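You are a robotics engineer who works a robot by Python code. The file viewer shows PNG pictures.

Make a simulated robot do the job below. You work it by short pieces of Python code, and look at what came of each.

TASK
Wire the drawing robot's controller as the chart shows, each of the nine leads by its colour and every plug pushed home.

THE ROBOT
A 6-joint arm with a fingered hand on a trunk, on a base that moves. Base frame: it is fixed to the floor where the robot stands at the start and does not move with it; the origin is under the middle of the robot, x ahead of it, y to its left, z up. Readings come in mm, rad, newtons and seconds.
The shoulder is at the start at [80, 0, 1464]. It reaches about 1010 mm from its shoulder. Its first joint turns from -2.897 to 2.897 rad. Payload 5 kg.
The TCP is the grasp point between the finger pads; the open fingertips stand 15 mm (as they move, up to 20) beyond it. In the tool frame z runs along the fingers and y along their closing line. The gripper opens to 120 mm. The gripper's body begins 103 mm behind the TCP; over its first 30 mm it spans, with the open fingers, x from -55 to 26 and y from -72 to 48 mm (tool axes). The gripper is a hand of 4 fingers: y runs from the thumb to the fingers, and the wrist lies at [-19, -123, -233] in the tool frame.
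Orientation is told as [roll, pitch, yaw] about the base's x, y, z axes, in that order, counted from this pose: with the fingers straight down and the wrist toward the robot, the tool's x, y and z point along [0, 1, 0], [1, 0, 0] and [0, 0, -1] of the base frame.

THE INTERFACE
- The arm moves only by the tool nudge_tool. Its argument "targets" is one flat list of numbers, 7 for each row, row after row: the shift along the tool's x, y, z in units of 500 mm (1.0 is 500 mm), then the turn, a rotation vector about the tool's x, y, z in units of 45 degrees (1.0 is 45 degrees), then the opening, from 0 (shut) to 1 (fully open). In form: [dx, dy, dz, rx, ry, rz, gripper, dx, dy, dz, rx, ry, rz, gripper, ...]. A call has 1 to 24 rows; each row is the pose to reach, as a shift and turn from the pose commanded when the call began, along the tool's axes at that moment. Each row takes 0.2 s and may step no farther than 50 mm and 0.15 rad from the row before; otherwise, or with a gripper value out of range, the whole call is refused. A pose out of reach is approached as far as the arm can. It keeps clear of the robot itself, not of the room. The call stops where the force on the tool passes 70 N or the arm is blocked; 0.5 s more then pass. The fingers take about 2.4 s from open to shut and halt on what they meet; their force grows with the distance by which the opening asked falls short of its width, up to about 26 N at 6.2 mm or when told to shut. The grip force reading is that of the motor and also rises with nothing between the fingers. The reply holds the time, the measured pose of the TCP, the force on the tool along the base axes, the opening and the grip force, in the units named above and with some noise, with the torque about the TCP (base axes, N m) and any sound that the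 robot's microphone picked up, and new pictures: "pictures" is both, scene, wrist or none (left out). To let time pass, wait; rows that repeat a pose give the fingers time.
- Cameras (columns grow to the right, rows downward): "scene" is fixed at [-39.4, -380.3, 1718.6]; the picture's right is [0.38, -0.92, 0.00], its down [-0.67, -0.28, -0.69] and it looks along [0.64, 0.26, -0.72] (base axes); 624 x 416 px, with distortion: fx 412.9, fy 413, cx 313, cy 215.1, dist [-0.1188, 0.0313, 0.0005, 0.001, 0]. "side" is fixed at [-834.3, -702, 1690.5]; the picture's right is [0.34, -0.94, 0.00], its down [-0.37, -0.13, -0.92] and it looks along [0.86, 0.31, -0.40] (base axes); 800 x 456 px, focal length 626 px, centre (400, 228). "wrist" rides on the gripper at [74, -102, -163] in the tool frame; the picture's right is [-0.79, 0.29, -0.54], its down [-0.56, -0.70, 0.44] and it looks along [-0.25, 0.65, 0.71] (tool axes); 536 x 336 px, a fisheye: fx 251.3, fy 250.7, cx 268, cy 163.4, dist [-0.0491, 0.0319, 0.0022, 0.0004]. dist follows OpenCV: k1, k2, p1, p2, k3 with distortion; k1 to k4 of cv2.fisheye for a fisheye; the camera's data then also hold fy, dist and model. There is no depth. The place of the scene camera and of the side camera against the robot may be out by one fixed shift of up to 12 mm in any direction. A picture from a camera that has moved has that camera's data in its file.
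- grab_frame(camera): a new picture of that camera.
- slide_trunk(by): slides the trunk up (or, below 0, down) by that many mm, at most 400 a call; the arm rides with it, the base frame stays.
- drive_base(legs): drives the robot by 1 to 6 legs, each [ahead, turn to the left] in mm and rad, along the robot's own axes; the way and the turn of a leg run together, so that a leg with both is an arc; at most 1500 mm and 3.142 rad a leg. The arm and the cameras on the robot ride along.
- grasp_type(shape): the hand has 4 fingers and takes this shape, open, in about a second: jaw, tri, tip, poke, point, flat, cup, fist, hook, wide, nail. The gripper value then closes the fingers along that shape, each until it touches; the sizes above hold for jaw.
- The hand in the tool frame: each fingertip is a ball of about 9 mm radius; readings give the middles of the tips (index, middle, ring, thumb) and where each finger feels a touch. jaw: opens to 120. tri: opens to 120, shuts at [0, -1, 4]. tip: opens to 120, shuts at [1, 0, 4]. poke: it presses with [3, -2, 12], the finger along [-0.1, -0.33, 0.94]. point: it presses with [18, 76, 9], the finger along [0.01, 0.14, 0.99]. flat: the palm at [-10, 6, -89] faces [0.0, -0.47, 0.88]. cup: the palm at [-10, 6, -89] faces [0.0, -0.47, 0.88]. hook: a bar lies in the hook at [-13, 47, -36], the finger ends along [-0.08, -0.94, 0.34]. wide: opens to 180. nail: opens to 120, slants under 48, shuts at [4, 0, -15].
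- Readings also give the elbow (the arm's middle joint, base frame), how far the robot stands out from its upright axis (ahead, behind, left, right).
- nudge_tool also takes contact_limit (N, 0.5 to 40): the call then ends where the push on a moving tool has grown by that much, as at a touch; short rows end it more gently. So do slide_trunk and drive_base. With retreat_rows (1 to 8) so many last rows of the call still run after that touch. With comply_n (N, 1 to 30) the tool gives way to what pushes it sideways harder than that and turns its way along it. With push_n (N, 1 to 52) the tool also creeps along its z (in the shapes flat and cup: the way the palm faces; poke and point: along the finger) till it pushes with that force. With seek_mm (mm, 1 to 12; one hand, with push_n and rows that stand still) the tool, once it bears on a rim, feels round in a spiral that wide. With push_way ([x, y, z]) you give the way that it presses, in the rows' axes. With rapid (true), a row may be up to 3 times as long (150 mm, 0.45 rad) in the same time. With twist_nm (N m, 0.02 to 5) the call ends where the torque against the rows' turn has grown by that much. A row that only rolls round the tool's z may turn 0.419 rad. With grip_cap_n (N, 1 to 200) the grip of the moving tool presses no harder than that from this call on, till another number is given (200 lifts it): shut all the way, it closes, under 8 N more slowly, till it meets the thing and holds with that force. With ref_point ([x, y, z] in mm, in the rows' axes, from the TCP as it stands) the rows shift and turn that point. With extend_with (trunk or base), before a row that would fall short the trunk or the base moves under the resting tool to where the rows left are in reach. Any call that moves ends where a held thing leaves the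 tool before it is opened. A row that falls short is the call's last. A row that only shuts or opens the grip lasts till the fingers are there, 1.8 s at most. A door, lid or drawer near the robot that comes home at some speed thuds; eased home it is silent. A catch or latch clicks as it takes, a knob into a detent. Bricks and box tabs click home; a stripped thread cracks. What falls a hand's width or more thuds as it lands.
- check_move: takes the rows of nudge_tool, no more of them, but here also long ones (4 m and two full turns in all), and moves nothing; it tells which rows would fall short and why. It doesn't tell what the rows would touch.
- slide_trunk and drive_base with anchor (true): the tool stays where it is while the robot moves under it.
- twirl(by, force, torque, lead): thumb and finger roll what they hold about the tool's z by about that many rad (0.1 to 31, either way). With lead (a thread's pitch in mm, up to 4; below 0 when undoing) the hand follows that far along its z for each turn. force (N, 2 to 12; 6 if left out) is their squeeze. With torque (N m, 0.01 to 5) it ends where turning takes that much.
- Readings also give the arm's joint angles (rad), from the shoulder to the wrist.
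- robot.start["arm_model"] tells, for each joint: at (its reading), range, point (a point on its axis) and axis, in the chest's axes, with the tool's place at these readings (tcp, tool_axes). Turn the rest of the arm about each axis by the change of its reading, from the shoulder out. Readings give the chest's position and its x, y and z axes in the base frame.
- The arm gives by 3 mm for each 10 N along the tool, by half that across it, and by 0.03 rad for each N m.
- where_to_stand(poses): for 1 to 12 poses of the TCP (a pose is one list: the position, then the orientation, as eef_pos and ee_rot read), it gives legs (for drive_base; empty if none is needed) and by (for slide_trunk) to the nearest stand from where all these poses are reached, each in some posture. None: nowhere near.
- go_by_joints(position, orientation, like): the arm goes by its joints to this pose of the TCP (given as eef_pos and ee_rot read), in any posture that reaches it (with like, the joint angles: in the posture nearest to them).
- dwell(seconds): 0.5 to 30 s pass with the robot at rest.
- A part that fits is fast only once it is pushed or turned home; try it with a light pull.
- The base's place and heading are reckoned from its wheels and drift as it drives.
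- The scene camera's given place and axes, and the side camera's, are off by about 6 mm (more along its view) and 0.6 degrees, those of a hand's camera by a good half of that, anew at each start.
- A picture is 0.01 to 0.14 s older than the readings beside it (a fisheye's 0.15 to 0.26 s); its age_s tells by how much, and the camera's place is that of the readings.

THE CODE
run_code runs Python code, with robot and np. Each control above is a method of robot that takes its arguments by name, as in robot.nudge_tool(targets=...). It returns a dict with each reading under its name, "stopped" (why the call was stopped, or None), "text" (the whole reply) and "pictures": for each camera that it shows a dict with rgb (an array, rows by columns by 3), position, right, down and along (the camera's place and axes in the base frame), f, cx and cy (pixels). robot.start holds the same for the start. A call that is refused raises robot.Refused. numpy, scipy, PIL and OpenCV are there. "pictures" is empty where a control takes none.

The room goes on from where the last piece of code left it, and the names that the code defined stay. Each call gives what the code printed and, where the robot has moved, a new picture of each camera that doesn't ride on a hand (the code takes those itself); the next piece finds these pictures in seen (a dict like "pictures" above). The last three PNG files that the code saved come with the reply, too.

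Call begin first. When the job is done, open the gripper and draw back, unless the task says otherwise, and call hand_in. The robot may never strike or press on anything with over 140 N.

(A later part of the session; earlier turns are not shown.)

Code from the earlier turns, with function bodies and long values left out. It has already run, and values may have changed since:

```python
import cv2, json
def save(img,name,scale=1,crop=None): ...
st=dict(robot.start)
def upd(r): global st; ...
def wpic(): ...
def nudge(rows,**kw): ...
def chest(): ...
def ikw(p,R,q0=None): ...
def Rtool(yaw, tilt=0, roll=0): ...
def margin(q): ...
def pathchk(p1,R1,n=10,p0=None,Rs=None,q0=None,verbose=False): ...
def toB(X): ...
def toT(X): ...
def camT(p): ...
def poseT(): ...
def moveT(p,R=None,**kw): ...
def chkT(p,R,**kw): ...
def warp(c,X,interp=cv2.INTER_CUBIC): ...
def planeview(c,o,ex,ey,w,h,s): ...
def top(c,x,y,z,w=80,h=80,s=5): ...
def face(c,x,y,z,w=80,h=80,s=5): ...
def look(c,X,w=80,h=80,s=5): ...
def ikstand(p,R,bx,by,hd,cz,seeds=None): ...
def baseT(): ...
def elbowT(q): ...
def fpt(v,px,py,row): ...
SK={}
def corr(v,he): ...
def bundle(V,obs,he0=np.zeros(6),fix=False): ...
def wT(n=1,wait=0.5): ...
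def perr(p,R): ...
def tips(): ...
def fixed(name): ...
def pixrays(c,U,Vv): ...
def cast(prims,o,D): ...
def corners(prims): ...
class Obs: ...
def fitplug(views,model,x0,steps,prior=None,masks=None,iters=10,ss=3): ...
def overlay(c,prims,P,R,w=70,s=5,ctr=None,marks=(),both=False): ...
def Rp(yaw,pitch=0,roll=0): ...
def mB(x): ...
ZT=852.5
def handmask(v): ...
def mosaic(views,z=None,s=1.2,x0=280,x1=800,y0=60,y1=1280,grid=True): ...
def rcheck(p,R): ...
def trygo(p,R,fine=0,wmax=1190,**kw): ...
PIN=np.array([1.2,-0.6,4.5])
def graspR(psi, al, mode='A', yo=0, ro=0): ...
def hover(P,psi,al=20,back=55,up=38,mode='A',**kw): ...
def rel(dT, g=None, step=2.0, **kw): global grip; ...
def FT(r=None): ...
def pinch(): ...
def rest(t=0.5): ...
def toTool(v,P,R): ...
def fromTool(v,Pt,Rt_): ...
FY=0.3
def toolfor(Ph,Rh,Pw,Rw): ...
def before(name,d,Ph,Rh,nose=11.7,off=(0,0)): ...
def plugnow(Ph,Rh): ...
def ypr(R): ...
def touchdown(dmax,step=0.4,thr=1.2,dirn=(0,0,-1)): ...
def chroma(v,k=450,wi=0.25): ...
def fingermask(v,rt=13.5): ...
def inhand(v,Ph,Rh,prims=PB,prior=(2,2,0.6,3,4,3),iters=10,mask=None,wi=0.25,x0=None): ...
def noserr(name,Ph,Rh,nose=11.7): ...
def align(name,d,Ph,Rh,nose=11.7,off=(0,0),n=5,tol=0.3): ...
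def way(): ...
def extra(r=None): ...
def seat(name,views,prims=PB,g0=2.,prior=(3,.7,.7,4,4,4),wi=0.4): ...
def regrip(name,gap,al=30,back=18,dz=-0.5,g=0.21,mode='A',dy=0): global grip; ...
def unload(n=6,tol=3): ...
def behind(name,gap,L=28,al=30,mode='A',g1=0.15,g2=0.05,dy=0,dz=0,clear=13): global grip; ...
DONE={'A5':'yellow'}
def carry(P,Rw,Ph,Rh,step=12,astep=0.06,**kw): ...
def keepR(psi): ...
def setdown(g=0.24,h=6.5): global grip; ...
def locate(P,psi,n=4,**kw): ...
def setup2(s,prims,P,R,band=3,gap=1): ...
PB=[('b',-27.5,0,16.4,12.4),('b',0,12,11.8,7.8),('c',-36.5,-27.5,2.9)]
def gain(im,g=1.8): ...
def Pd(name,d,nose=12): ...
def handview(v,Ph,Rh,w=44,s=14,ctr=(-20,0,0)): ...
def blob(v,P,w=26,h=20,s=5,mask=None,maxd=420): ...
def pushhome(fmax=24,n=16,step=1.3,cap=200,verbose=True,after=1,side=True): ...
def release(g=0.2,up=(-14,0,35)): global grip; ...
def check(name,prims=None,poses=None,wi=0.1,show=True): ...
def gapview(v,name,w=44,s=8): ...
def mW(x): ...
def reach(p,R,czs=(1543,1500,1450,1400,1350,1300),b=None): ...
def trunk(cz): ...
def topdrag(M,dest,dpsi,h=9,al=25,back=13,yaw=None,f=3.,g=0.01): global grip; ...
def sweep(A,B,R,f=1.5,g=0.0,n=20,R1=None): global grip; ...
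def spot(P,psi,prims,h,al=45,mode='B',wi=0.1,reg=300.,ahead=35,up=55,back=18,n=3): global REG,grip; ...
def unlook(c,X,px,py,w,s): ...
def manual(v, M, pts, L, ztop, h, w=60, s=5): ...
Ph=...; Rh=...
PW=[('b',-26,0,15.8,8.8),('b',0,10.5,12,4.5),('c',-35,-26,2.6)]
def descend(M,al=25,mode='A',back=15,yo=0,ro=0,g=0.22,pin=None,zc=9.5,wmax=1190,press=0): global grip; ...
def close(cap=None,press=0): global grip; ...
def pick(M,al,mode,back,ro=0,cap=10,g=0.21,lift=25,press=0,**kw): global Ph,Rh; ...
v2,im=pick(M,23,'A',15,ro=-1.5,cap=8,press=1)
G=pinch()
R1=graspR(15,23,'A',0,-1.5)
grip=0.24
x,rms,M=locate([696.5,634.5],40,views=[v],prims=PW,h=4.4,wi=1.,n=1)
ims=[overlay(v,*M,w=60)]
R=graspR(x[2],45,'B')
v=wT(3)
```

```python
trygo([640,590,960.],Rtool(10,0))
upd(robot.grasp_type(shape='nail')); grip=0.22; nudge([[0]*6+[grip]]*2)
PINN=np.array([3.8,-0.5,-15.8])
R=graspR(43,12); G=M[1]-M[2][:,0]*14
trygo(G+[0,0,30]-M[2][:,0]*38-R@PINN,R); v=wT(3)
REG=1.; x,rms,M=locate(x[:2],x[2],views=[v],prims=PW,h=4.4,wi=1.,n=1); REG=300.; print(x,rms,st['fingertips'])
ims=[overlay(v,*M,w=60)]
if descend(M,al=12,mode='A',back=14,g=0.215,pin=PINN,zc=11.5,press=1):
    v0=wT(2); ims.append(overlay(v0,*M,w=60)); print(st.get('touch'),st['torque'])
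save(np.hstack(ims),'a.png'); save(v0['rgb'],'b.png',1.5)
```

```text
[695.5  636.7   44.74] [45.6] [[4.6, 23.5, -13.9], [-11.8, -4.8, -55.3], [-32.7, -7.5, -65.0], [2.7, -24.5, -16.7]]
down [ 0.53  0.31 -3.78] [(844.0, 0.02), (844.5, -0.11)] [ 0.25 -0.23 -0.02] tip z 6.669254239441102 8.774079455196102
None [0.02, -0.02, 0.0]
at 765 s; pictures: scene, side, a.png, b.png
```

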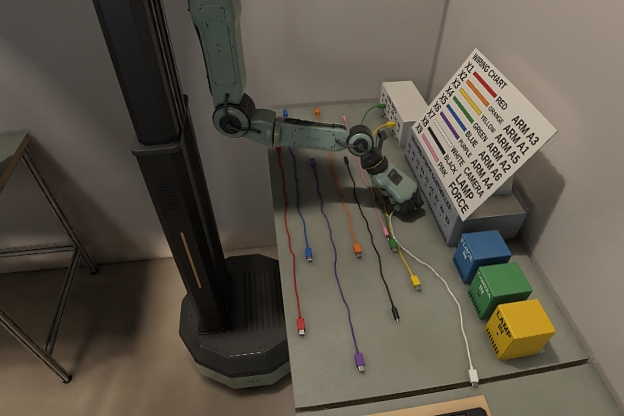

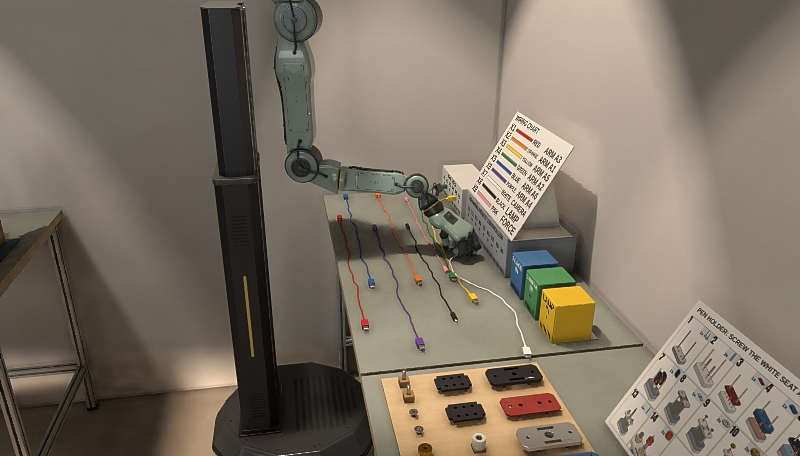

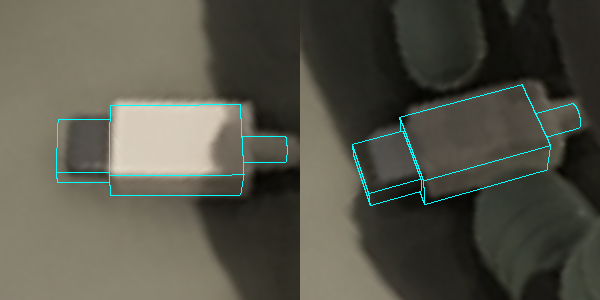

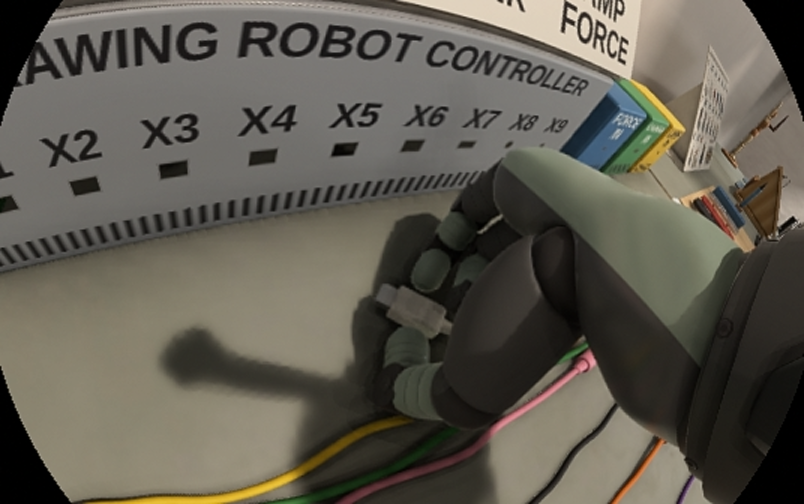

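```python
log=touchdown(8,0.6,thr=2.0); p,R_=poseT(); t=tips()@R_.T+p; print(log,t[[0,3],2]-ZT,st.get('touch'),st['torque'])
v0=wT(2); close(cap=6,press=3); v1=wT(2); Ph,Rh=toTool(v1,M[1],M[2]); print(st['fingertips'])
rel([0,0,24],step=8); v2=wT(3); print('lifted',st['finger_gap'],st['gripper_force'],st.get('touch'),st['fingertips'])
save(gain(np.hstack([overlay(v0,*M,w=60),overlay(v1,*M,w=60),overlay(v2,M[0],*fromTool(v2,Ph,Rh),w=60,both=True)]),1.5),'a.png')
```

```text
[(844.6, 2.38)] [6.42 7.98] [None, None, None, [-1.8, -15.8, -6.0]] [-0.01, -0.03, 0.02]
gripped 12.3 5.9 [-0.11  1.07  2.99] [[4.0, 8.8, -12.7], None, None, [2.3, -10.4, -14.9]] []
[[5.6, 13.7, -14.9], [-10.7, -3.0, -69.6], [-33.3, -5.4, -78.1], [2.8, -17.2, -17.3]]
lifted 11.8 3.0 [[4.7, 7.0, -14.2], None, None, [2.8, -10.3, -15.9]] [[5.5, 14.0, -13.5], [-10.8, -4.2, -64.2], [-33.5, -6.3, -73.4], [2.6, -18.3, -16.9]]
at 771 s; pictures: scene, side, a.png
```

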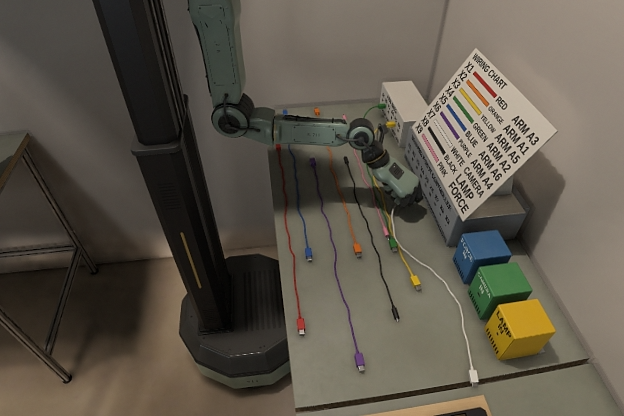

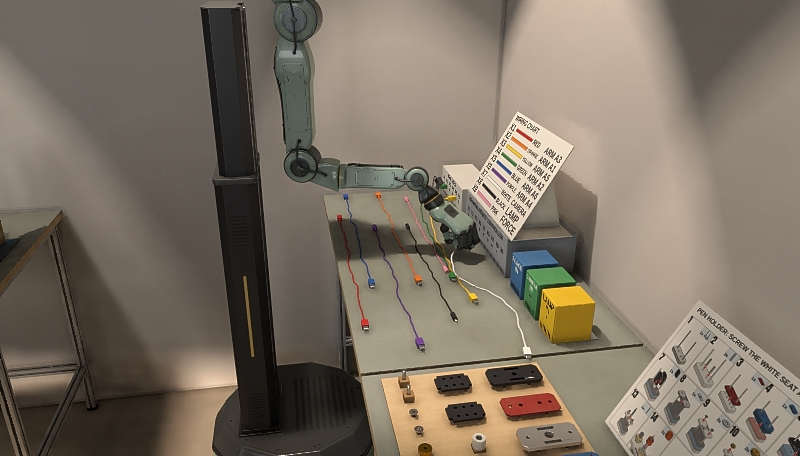

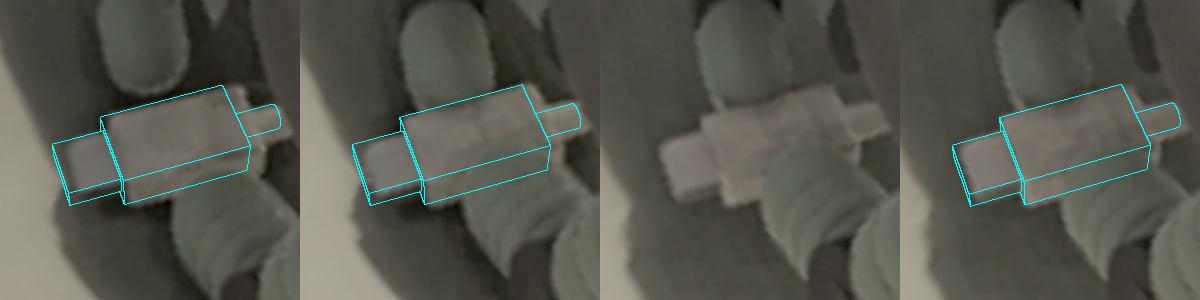

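```python
PW=[('b',-27.5,0,15.8,8.8),('b',0,10,12,4.5),('c',-36.5,-27.5,2.6)]
Ph=Ph+Rh@[-1.2,0,0]
print(carry(Pd('X7',45,10)+[0,25,0],Rp(20),Ph,Rh),carry(Pd('X7',20,10),Rp(FY),Ph,Rh,fine=1,contact_limit=6))
v=wT(4); REG=1.; x,sd_,rms,M3,(Ph3,Rh3)=inhand(v,Ph,Rh,prims=PW,prior=(2,2,.6,3,3,2),wi=1.); REG=300.; print(x,rms,v['position'],st['finger_gap'],st['gripper_force'],st['touch'])
save(gain(np.hstack([overlay(v,PW,*fromTool(v,Ph,Rh),w=60,s=7,both=True),overlay(v,*M3,w=60,s=7)]),1.5),'a.png'); save(v['rgb'],'b.png',1.5)
```

```text
True True
[ 0.16  1.67  0.06 -1.02  4.27  0.18] [20.1] [ 761.17  670.12 1064.69] 11.8 2.9 [[5.0, 6.7, -13.7], None, None, [2.8, -11.5, -16.2]]
at 777 s; pictures: scene, side, a.png, b.png
```

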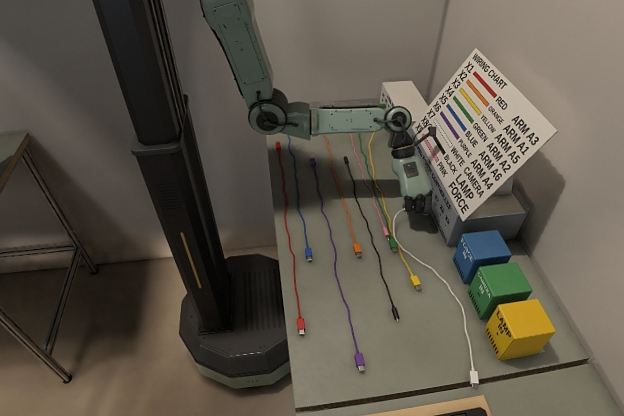

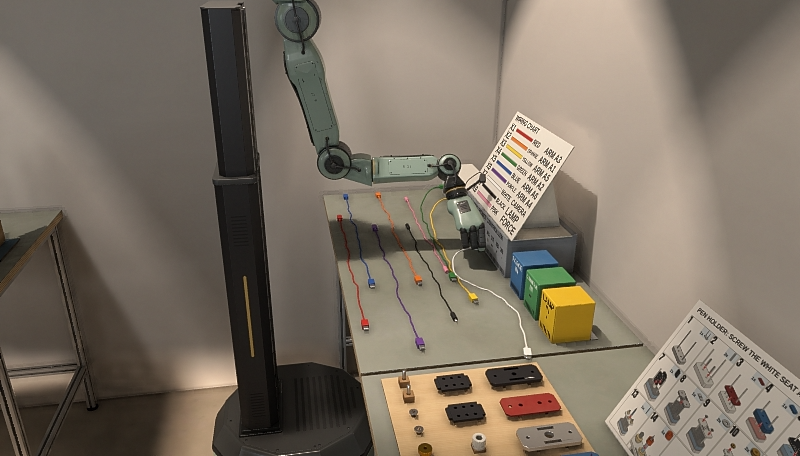

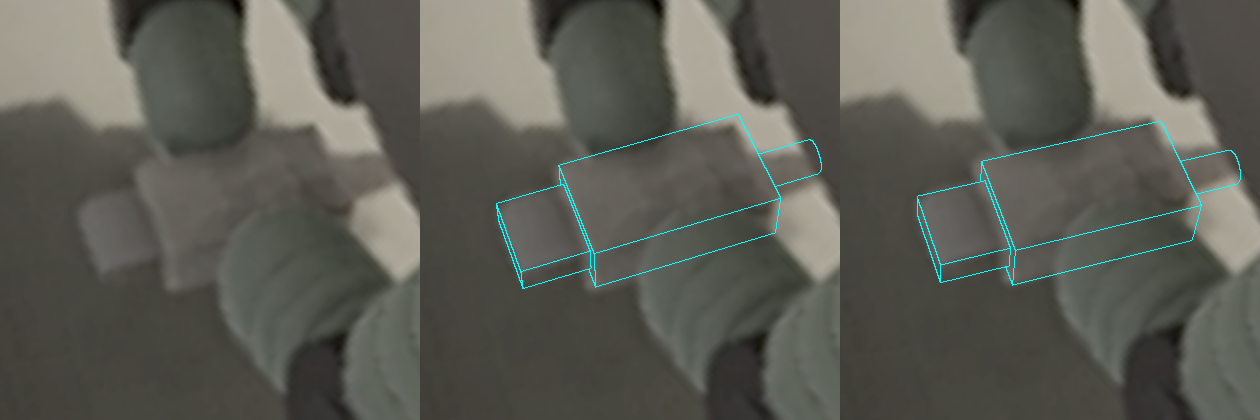

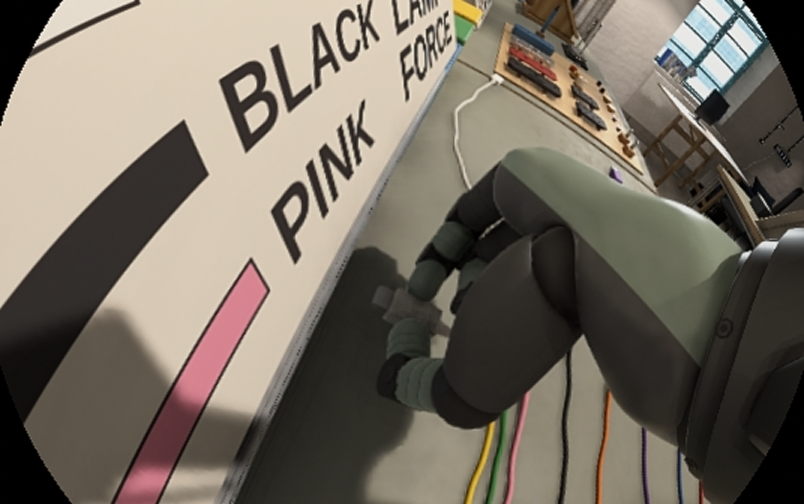

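```python
Ph,Rh=Ph3,Rh3
print(align('X7',5,Ph,Rh,10))
def feel(name,nose,dmax=14,thr=1.6,step=0.8):
    rest(); F0=FT()
    for i in range(int(dmax/step)):
        e=noserr(name,Ph,Rh,nose); d=np.array([step,0,0]); 
        if e[0]<0.5: d[1:]=np.clip(-e[1:]*0.4,-.4,.4)
        rel(d); rest(); F=FT()-F0
        if F[0]<-thr: break
    print('feel',noserr(name,Ph,Rh,nose),F,st['finger_gap'],st['gripper_force'],st['torque'])
feel('X7',10)
v=wT(3); save(gain(overlay(v,PW,*fromTool(v,Ph,Rh),w=60,s=7,both=True),1.5),'a.png')
```

```text
[-7.41 -1.23  0.21]
feel [ 1.61 -0.66  0.76] [-1.77  0.1   0.18] 12.3 3.1 [0.03, 0.0, -0.02]
at 794 s; pictures: scene, side, a.png
```

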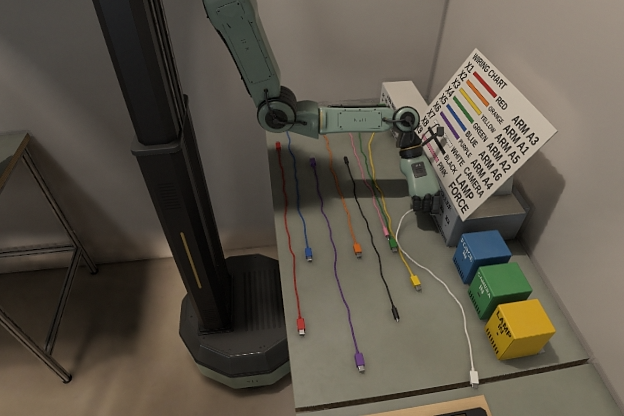

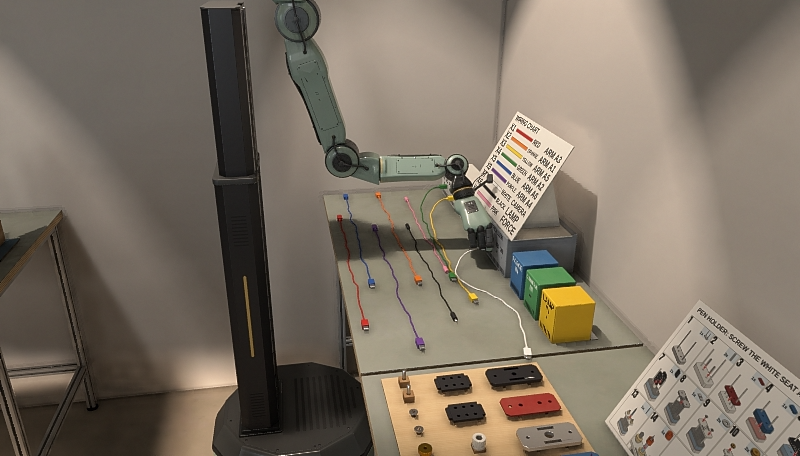

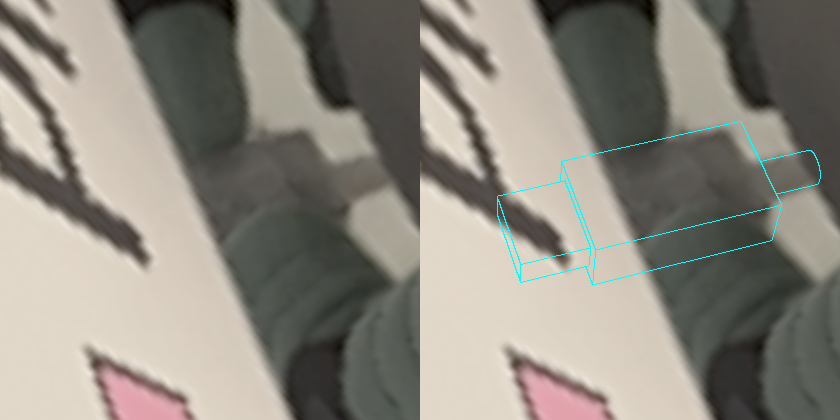

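```python
nudge([[0]*6+[grip]]*3,grip_cap_n=12); rest(); print(st['finger_gap'],st['gripper_force'],st['touch'])
r=nudge([[0]*6+[grip]]*6,push_n=4,seek_mm=2.5,push_way=way()); print(extra())
rest(); print(noserr('X7',Ph,Rh,10),FT(),st['finger_gap'],st['gripper_force'],st.get('touch'),st['torque'])
v=wT(3); save(gain(overlay(v,PW,*fromTool(v,Ph,Rh),w=60,s=7,both=True),1.5),'a.png')
```

```text
11.3 5.8 [[5.0, 6.7, -14.4], None, None, [3.1, -9.8, -17.2]]
['the tool went since the first touch: [0.3, -4.7, 4.4]']
[ 6.38 -1.63  5.31] [-2.53  0.85  0.31] 9.2 12.1 [[3.9, 6.7, -13.3], None, None, [4.1, -10.8, -12.1]] [0.0, -0.04, 0.06]
at 814 s; pictures: scene, side, a.png
```

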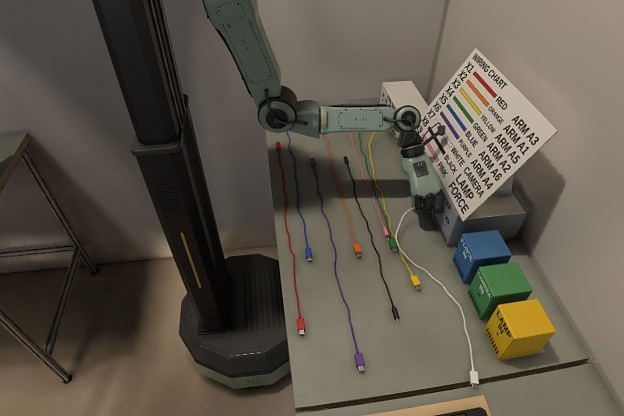

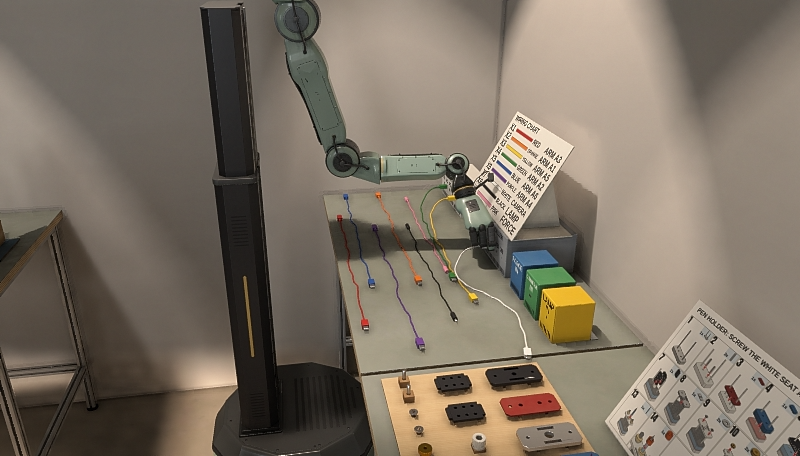

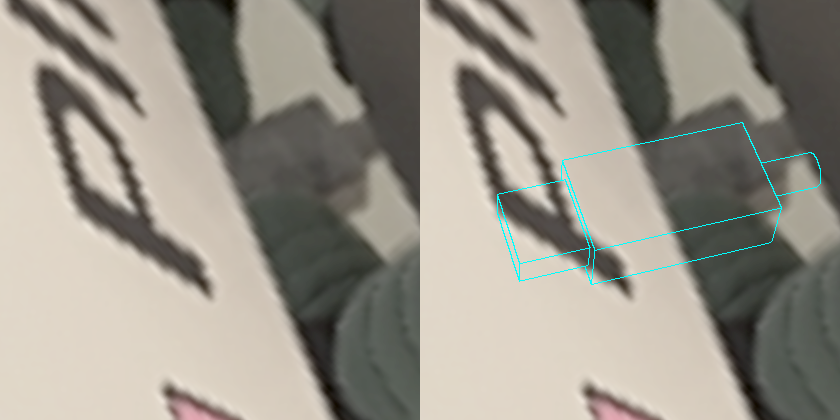

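```python
ims=[]
for i in range(3):
    rel([0,0.5,-1.7],step=0.8); rest(); print(noserr('X7',Ph,Rh,10),FT(),st['finger_gap'],st['gripper_force'],st.get('touch'),st['torque'])
v=wT(3); ims.append(gain(overlay(v,PW,*fromTool(v,Ph,Rh),w=60,s=7),1.5))
for i in range(3):
    rel([1,0,0],step=0.5); e=extra(); rest(); print(noserr('X7',Ph,Rh,10),FT(),st['finger_gap'],st['gripper_force'],e)
    if FT()[0]<-6: break
v=wT(3); ims.append(gain(overlay(v,PW,*fromTool(v,Ph,Rh),w=60,s=7),1.5))
c=robot.grab_frame(camera='side')['pictures']['side']['rgb']; ims.append(gain(cv2.resize(c[222:264,462:504],None,fx=10,fy=10,interpolation=cv2.INTER_CUBIC),1.5))
save(np.hstack(ims),'a.png')
```

```text
[ 5.84 -2.36  4.31] [-3.76  0.78  1.84] 9.3 12.0 [[4.0, 6.9, -12.7], None, None, [4.6, -9.8, -13.3]] [-0.09, -0.07, 0.03]
[ 5.75 -1.5   3.64] [-3.65  1.07  2.  ] 9.4 11.7 [[3.8, 6.7, -13.0], None, None, [3.5, -10.3, -14.5]] [-0.07, -0.05, 0.01]
[ 5.06 -1.76  0.76] [-4.23 -0.53  2.77] 9.5 11.8 [[6.0, 7.2, -15.5], None, None, [3.7, -10.2, -15.3]] [-0.09, -0.04, 0.0]
[ 6.66 -2.01 -0.44] [-6.78 -0.5   2.87] 9.5 12.2 []
at 820 s; pictures: scene, side, a.png
```

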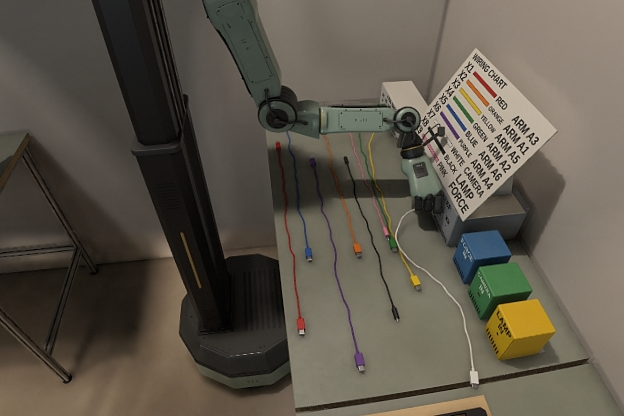

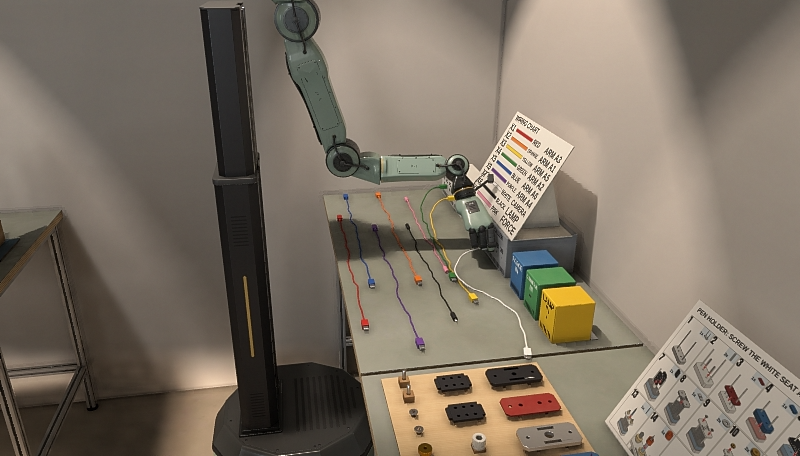

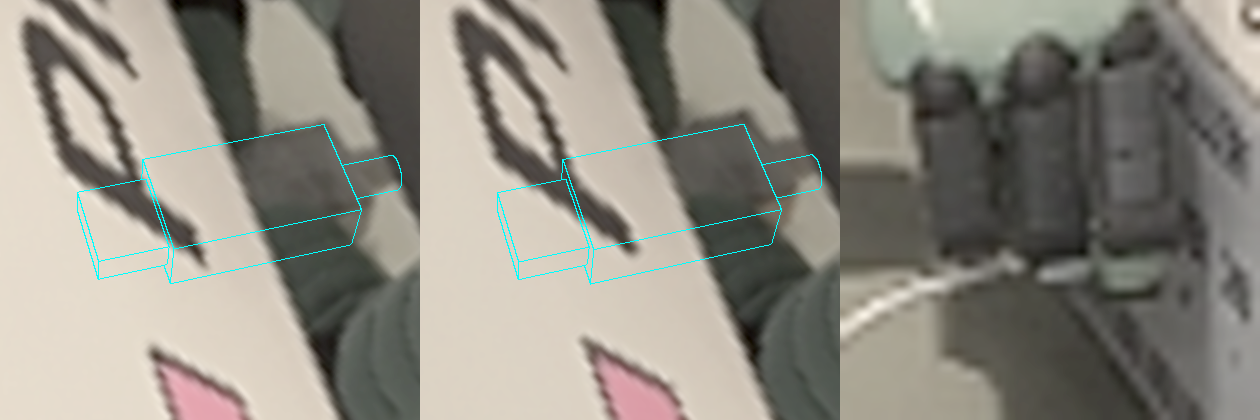

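```python
ok=pushhome(fmax=20,n=12); print(ok,st['torque'],noserr('X7',Ph,Rh,10))
v=wT(3); save(gain(overlay(v,PW,*fromTool(v,Ph,Rh),w=60,s=7),1.5),'a.png')
```

```text
[ 0.48 -0.17  0.  ] [-9.   1.5  2.5] 8.3 25.9 []
[0.32 0.16 1.4 ] [-9.45 -0.1   2.78] 8.4 25.8 []
[0.82 0.22 1.7 ] [-10.17  -0.12   1.5 ] 8.2 26.4 []
[2.51 1.32 1.1 ] [-11.36  -2.2    1.37] 8.2 26.1 []
[2.9 1.2 1. ] [-13.1   -0.6    1.68] 8.2 25.9 []
[4.27 1.56 1.8 ] [-12.79   2.09   1.39] 8.2 26.2 []
[4.54 1.63 1.6 ] [-14.33   0.98   2.99] 8.1 26.5 []
[5.13 1.05 1.8 ] [-14.13   1.64   2.16] 8.1 26.0 ['heard: snap']
[5.41 1.13 1.9 ] [-15.32   0.8    2.32] 8.1 26.2 []
True [-0.16, -0.09, -0.02] [12.14 -0.69  1.07]
at 831 s; pictures: scene, side, a.png
```

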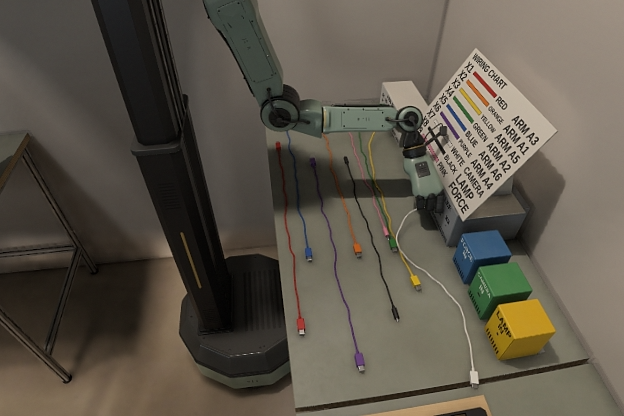

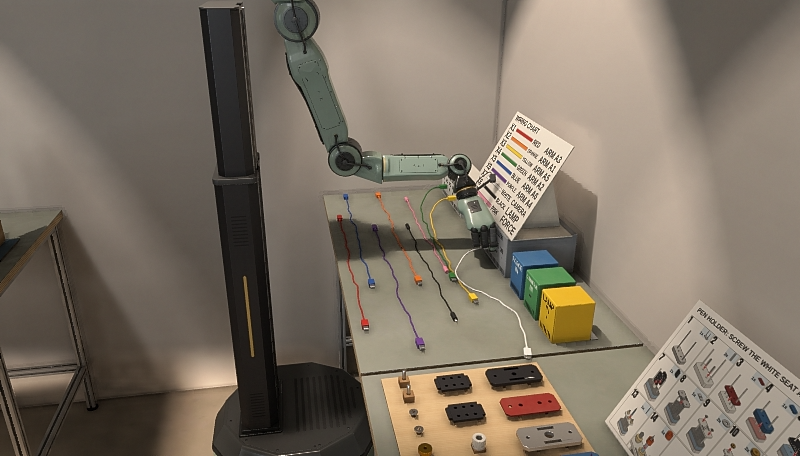

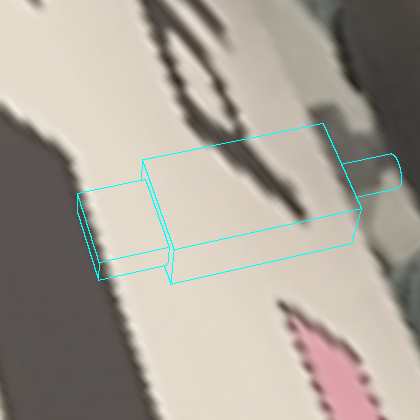

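```python
release(g=0.22,up=(-25,0,35)); DONE['X7']='white'
trygo([680,520,950.],Rtool(-70,20))
upd(robot.grasp_type(shape='tip')); grip=0.22; nudge([[0]*6+[grip]]*2)
def shots(name,poses=None):
    y=SK[name][1]; vs=[]
    for p,R in poses or (([712,y-75,945.],Rtool(-62,18,0)),):
        if trygo(p,R): vs.append(wT(3))
    return vs,np.hstack([gain(look(v,SK[name]-[12,0,0],60,60,6),1.3) for v in vs])
vs,im=shots('X7'); save(im,'a.png')
SV=[]
for p in ([640,560,990.],[620,330,990.]):
    if trygo(p,Rtool(-20,0,20)): SV.append(wT(2))
save(mosaic(SV,x0=480,y0=160,y1=900,s=1.6),'b.png')
```

```text
release at [-11.75   2.47   1.48]
at 852 s; pictures: scene, side, a.png, b.png
```

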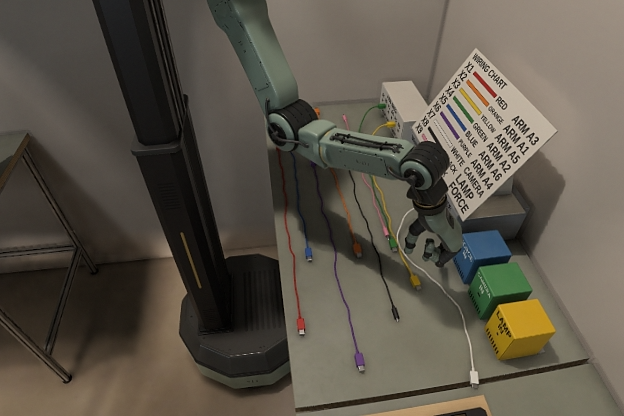

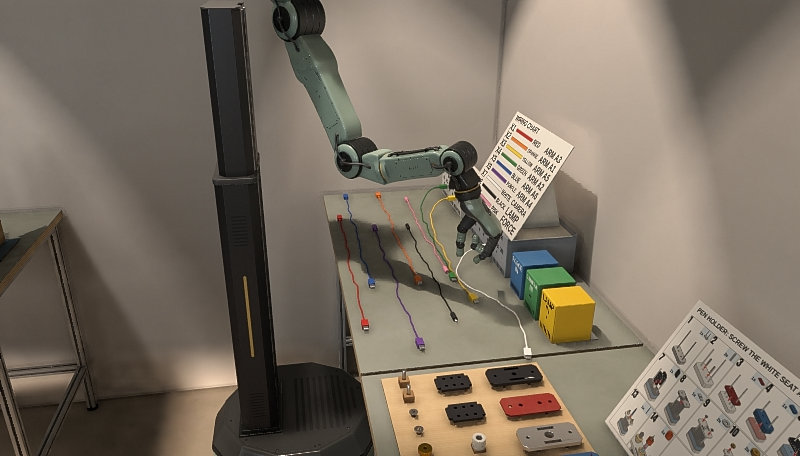

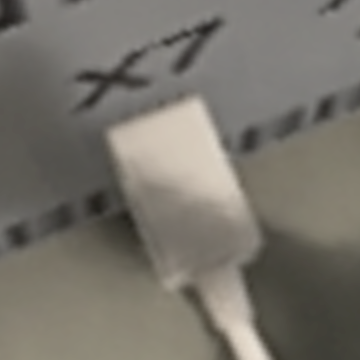

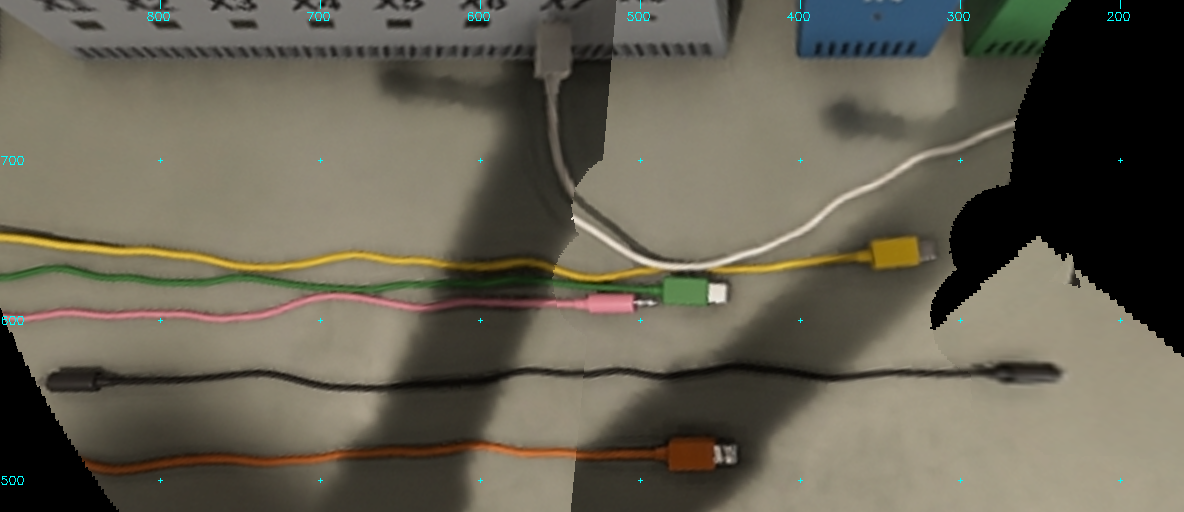

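```python
trygo([640,310,950.],graspR(-90,35,'B'))
v,M,im=spot([642,327],-87,PB,6.3)
v2,im2=pick(M,45,'B',18,ro=3,cap=11,g=0.22)
save(np.hstack([im[:,300:],im2]),'a.png')
```

```text
spot [640.3  330.32 -84.46] [15.2]
down [-1.18 -1.04  0.7 ] [(866.4, 0.88), (866.3, 2.31)] [ 0.22 -0.69  1.88] tip z 9.931807569816556 10.473538009600816
gripped 14.4 10.9 [-0.19  0.05 -0.13] [[1.4, 9.0, 3.5], None, None, [0.1, -8.4, 2.9]] []
lifted 14.4 11.0 [[0.6, 8.9, 3.8], None, None, [-0.8, -8.0, 2.5]]
at 880 s; pictures: scene, side, a.png
```

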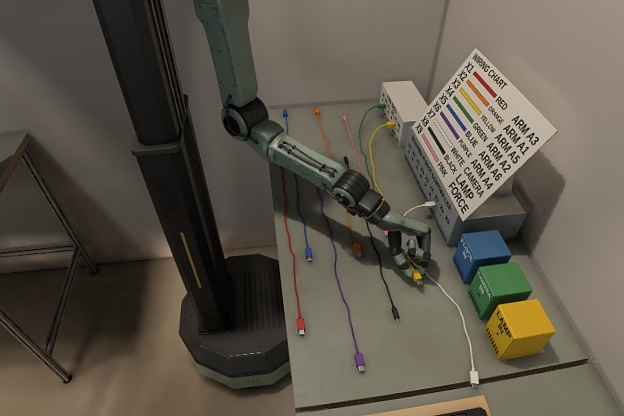

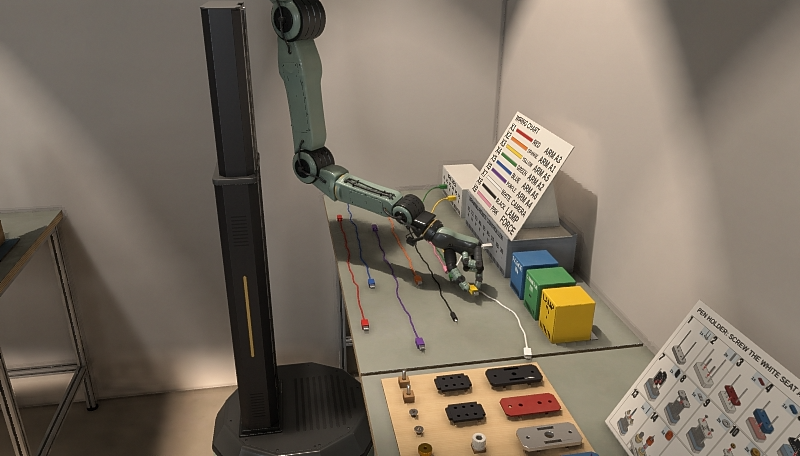

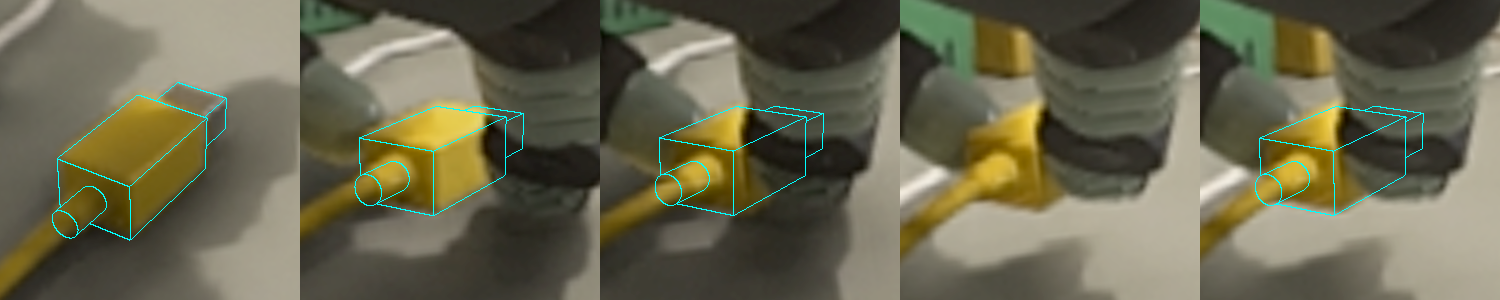

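```python
ok=carry([610,345,900],Rp(-85),Ph,Rh) and carry([640,480,960],Rp(-60),Ph,Rh) and carry([680,640,950],Rp(-25),Ph,Rh) and carry([705,734,910],Rp(0),Ph,Rh) and carry(Pd('X3',22),Rp(FY),Ph,Rh,fine=1)
print(ok,st['finger_gap'],st['gripper_force'],st['touch'],FT())
def sockoff(v,names):
    out=[]
    for k in names:
        if k in DONE: continue
        b=blob(v,SK[k],w=22,h=16)
        if b is not None: out.append(b[1]-SK[k]); print(' ',k,out[-1])
    return np.median(out,0) if out else None
v=wT(3); sockoff(v,['X1','X2','X4','X5','X6'])
x,sd_,rms,M3,(Ph3,Rh3)=inhand(v,Ph,Rh,prims=PB,prior=(1,1.5,1,2,2,2),wi=0.1); print(x,rms)
save(np.hstack([handview(v2,Ph,Rh,44,9),handview(v,Ph,Rh,44,9),gain(overlay(v,*M3,w=44,s=9))]),'a.png')
```

```text
True 14.8 11.5 [[1.0, 9.7, 4.4], None, None, [0.7, -7.8, 2.7]] [-0.5   0.53 -0.2 ]
  X4 [ 0.   -0.63  0.12]
  X5 [ 0.   -0.97  0.25]
[ 0.29 -1.87  0.05 -3.77  0.8  -2.51] [29.8]
at 892 s; pictures: scene, side, a.png
```

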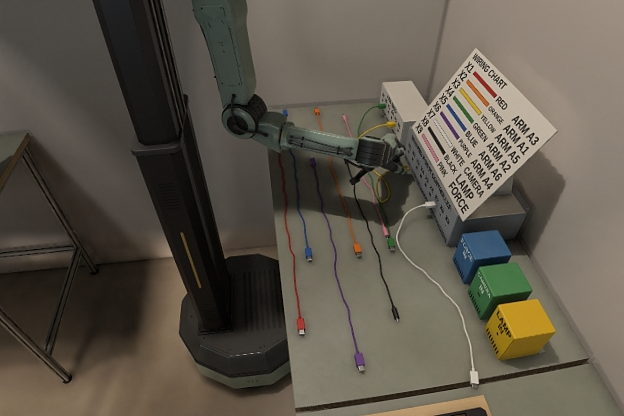

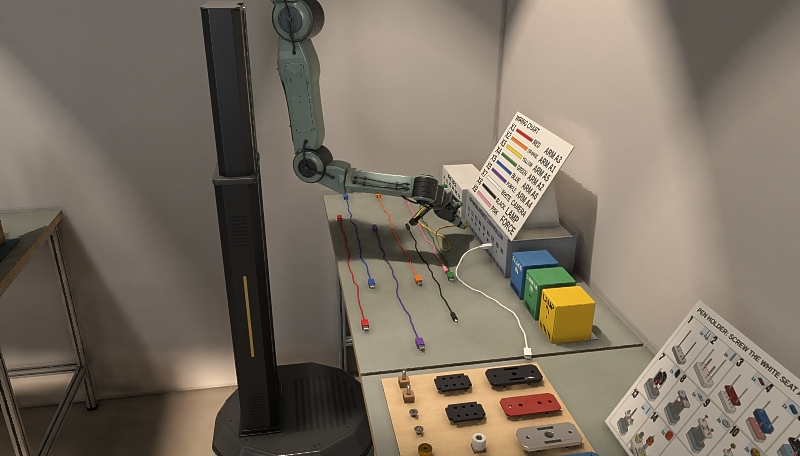

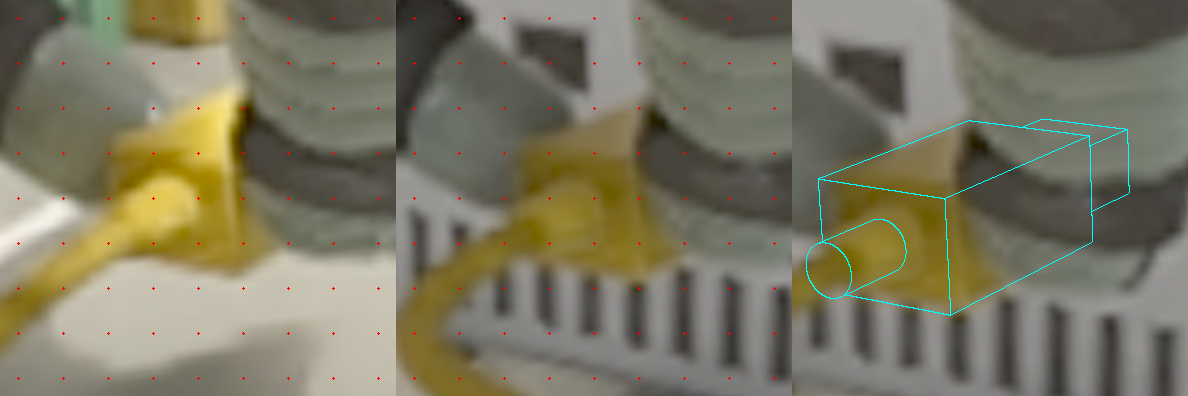

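```python
def insert(name,nose=12,off=(0,0),seek=3,pn=8,d=7):
    print('aligned',align(name,d,Ph,Rh,nose,off=off,n=3,tol=0.5))
    r=rel([d+9,0,0],step=0.7,contact_limit=3); rest(); e0=noserr(name,Ph,Rh,nose); print('touch',bool(r['stopped']),e0,FT())
    r=nudge([[0]*6+[grip]]*6,push_n=pn,seek_mm=seek,push_way=way()); print(extra())
    rest(); e1=noserr(name,Ph,Rh,nose); print('after seek',e1,FT(),st['finger_gap'],st['gripper_force'])
    return e0,e1
e0,e1=insert('X3')
v=wT(2); ims=[handview(v,Ph,Rh,44,9)]
if e1[0]>3.5:
    print(pushhome()); v=wT(2); ims.append(handview(v,Ph,Rh,44,9))
save(np.hstack(ims),'a.png')
```

```text
aligned [-7.95  0.29  1.84]
touch True [0.11 1.34 0.24] [-1.22 -1.04  0.62]
['the tool went since the first touch: [2.1, -7.1, 0.8]', 'stopped in row 6: it sank and bears again, or is held from two sides; the commanded pose is now the measured one']
after seek [ 8.3  -0.26  0.65] [-3.94 -0.52  0.44] 16.6 10.5
[ 0.15  0.26 -0.2 ] [-6.44 -0.07  0.6 ] 13.0 25.9 []
[ 0.48  0.42 -0.1 ] [-8.39 -0.11  1.26] 13.5 25.6 []
[0.97 1.06 1.3 ] [-8.75  0.09  1.16] 13.2 26.4 []
[3.1  1.55 1.3 ] [-8.6  -0.03  1.38] 13.2 25.6 ['heard: snap']
[3.08 0.52 2.7 ] [-8.98 -0.72  1.61] 13.2 25.7 []
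True
at 927 s; pictures: scene, side, a.png
```

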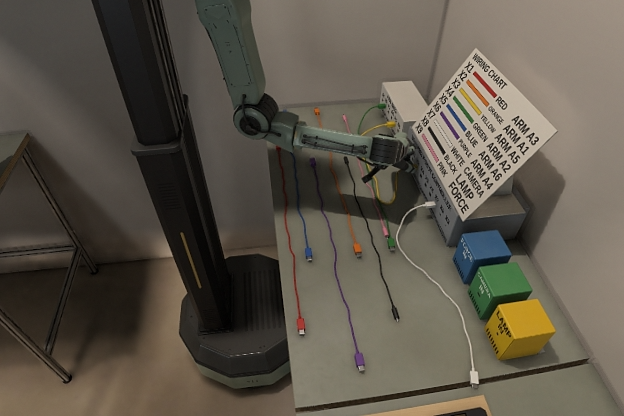

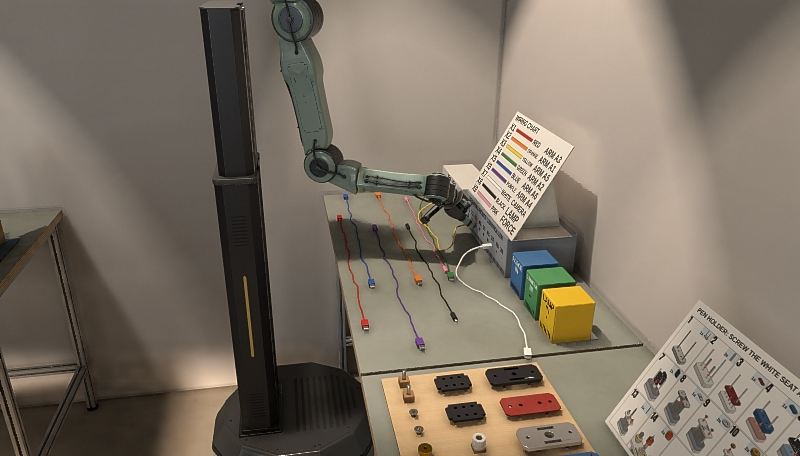

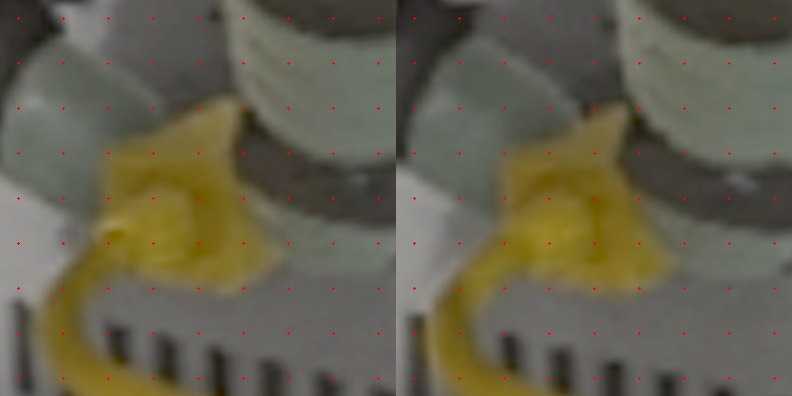

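```python
def firm(f=13,n=4):
    for i in range(n):
        if FT()[0]<-f: break
        F=FT(); rel([1.3,*np.clip(F[1:]*0.12,-.6,.6)],step=0.7); rest()
    print('firm',FT(),extra())
firm(); release(up=(-20,0,40)); DONE['X3']='yellow'
trygo([670,720,970.],Rtool(50,-20)); trygo([660,700,980.],Rtool(-20,0,10))
vs,im=shots('X3'); save(im,'a.png')
SV=[]
for p in ([640,820,1000.],[640,600,1000.],[620,400,990.]):
    if trygo(p,Rtool(-20,0,20)): SV.append(wT(2))
save(mosaic(SV,x0=480,y0=300,y1=1160,s=1.6),'b.png')
```

```text
firm [-13.4   -0.53   1.22] []
release at [-9.92  0.98  0.89]
at 954 s; pictures: scene, side, a.png, b.png
```

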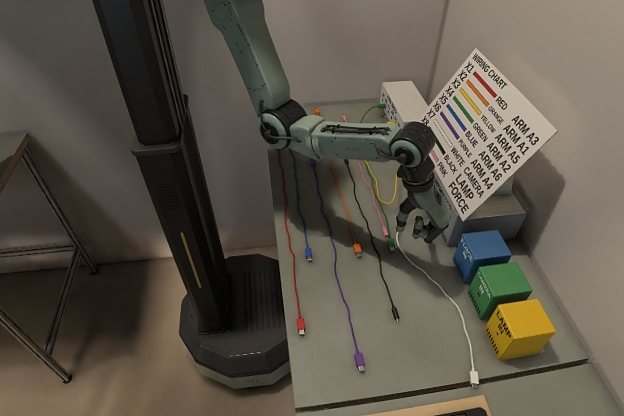

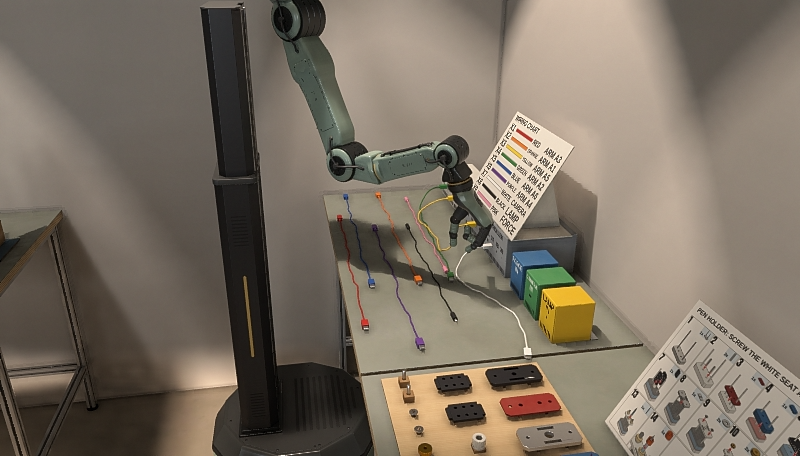

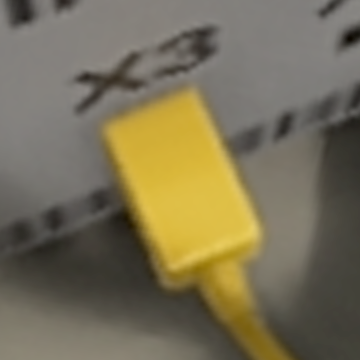

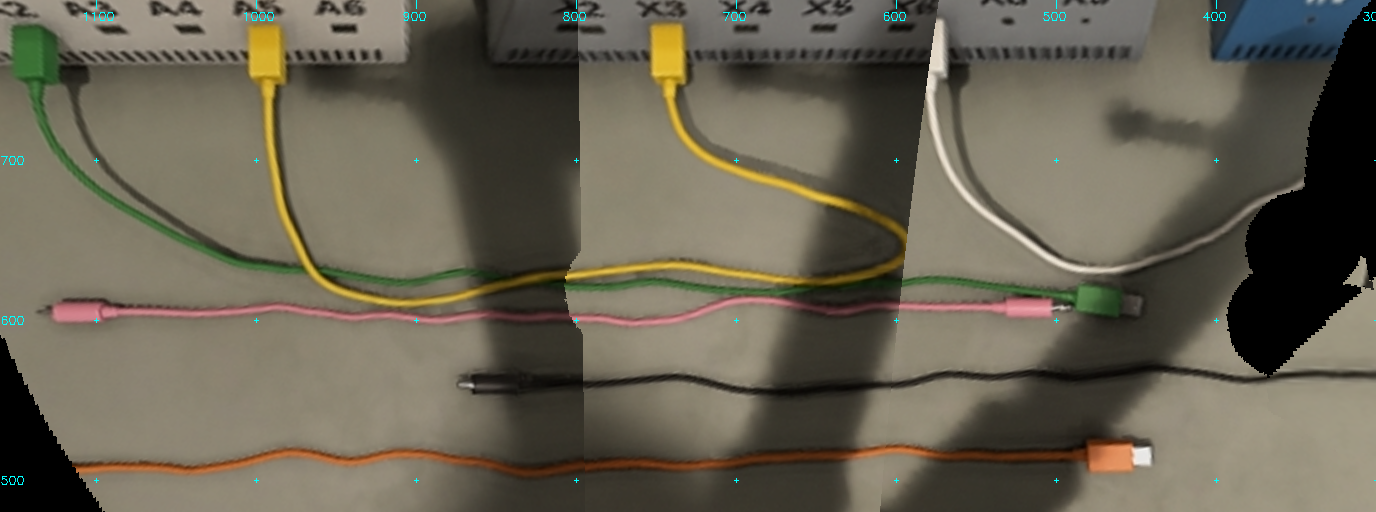

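```python
trygo([620,420,930.],Rtool(-80,15))
sweep([621,418],[672,440],Rtool(-90,15),g=0.01,n=10)
trygo([630,430,950.],Rtool(-30,0)); trygo([620,440,950.],graspR(-90,35,'B'))
v,M,im=spot([612,460],-95,PB,6.3)
save(im,'a.png'); save(mosaic([v],x0=540,x1=760,y0=380,y1=660,s=2.5),'b.png')
```

```text
[(864.6, -0.41), (864.3, 1.89)] [ 0.76 -0.07 -1.7 ] [0.32 0.31 2.1 ]
[] [669.74 439.83 860.75] [-1.12 -1.32  1.7 ]
spot [610.48 462.28 -99.37] [15.3]
at 979 s; pictures: scene, side, a.png, b.png
```

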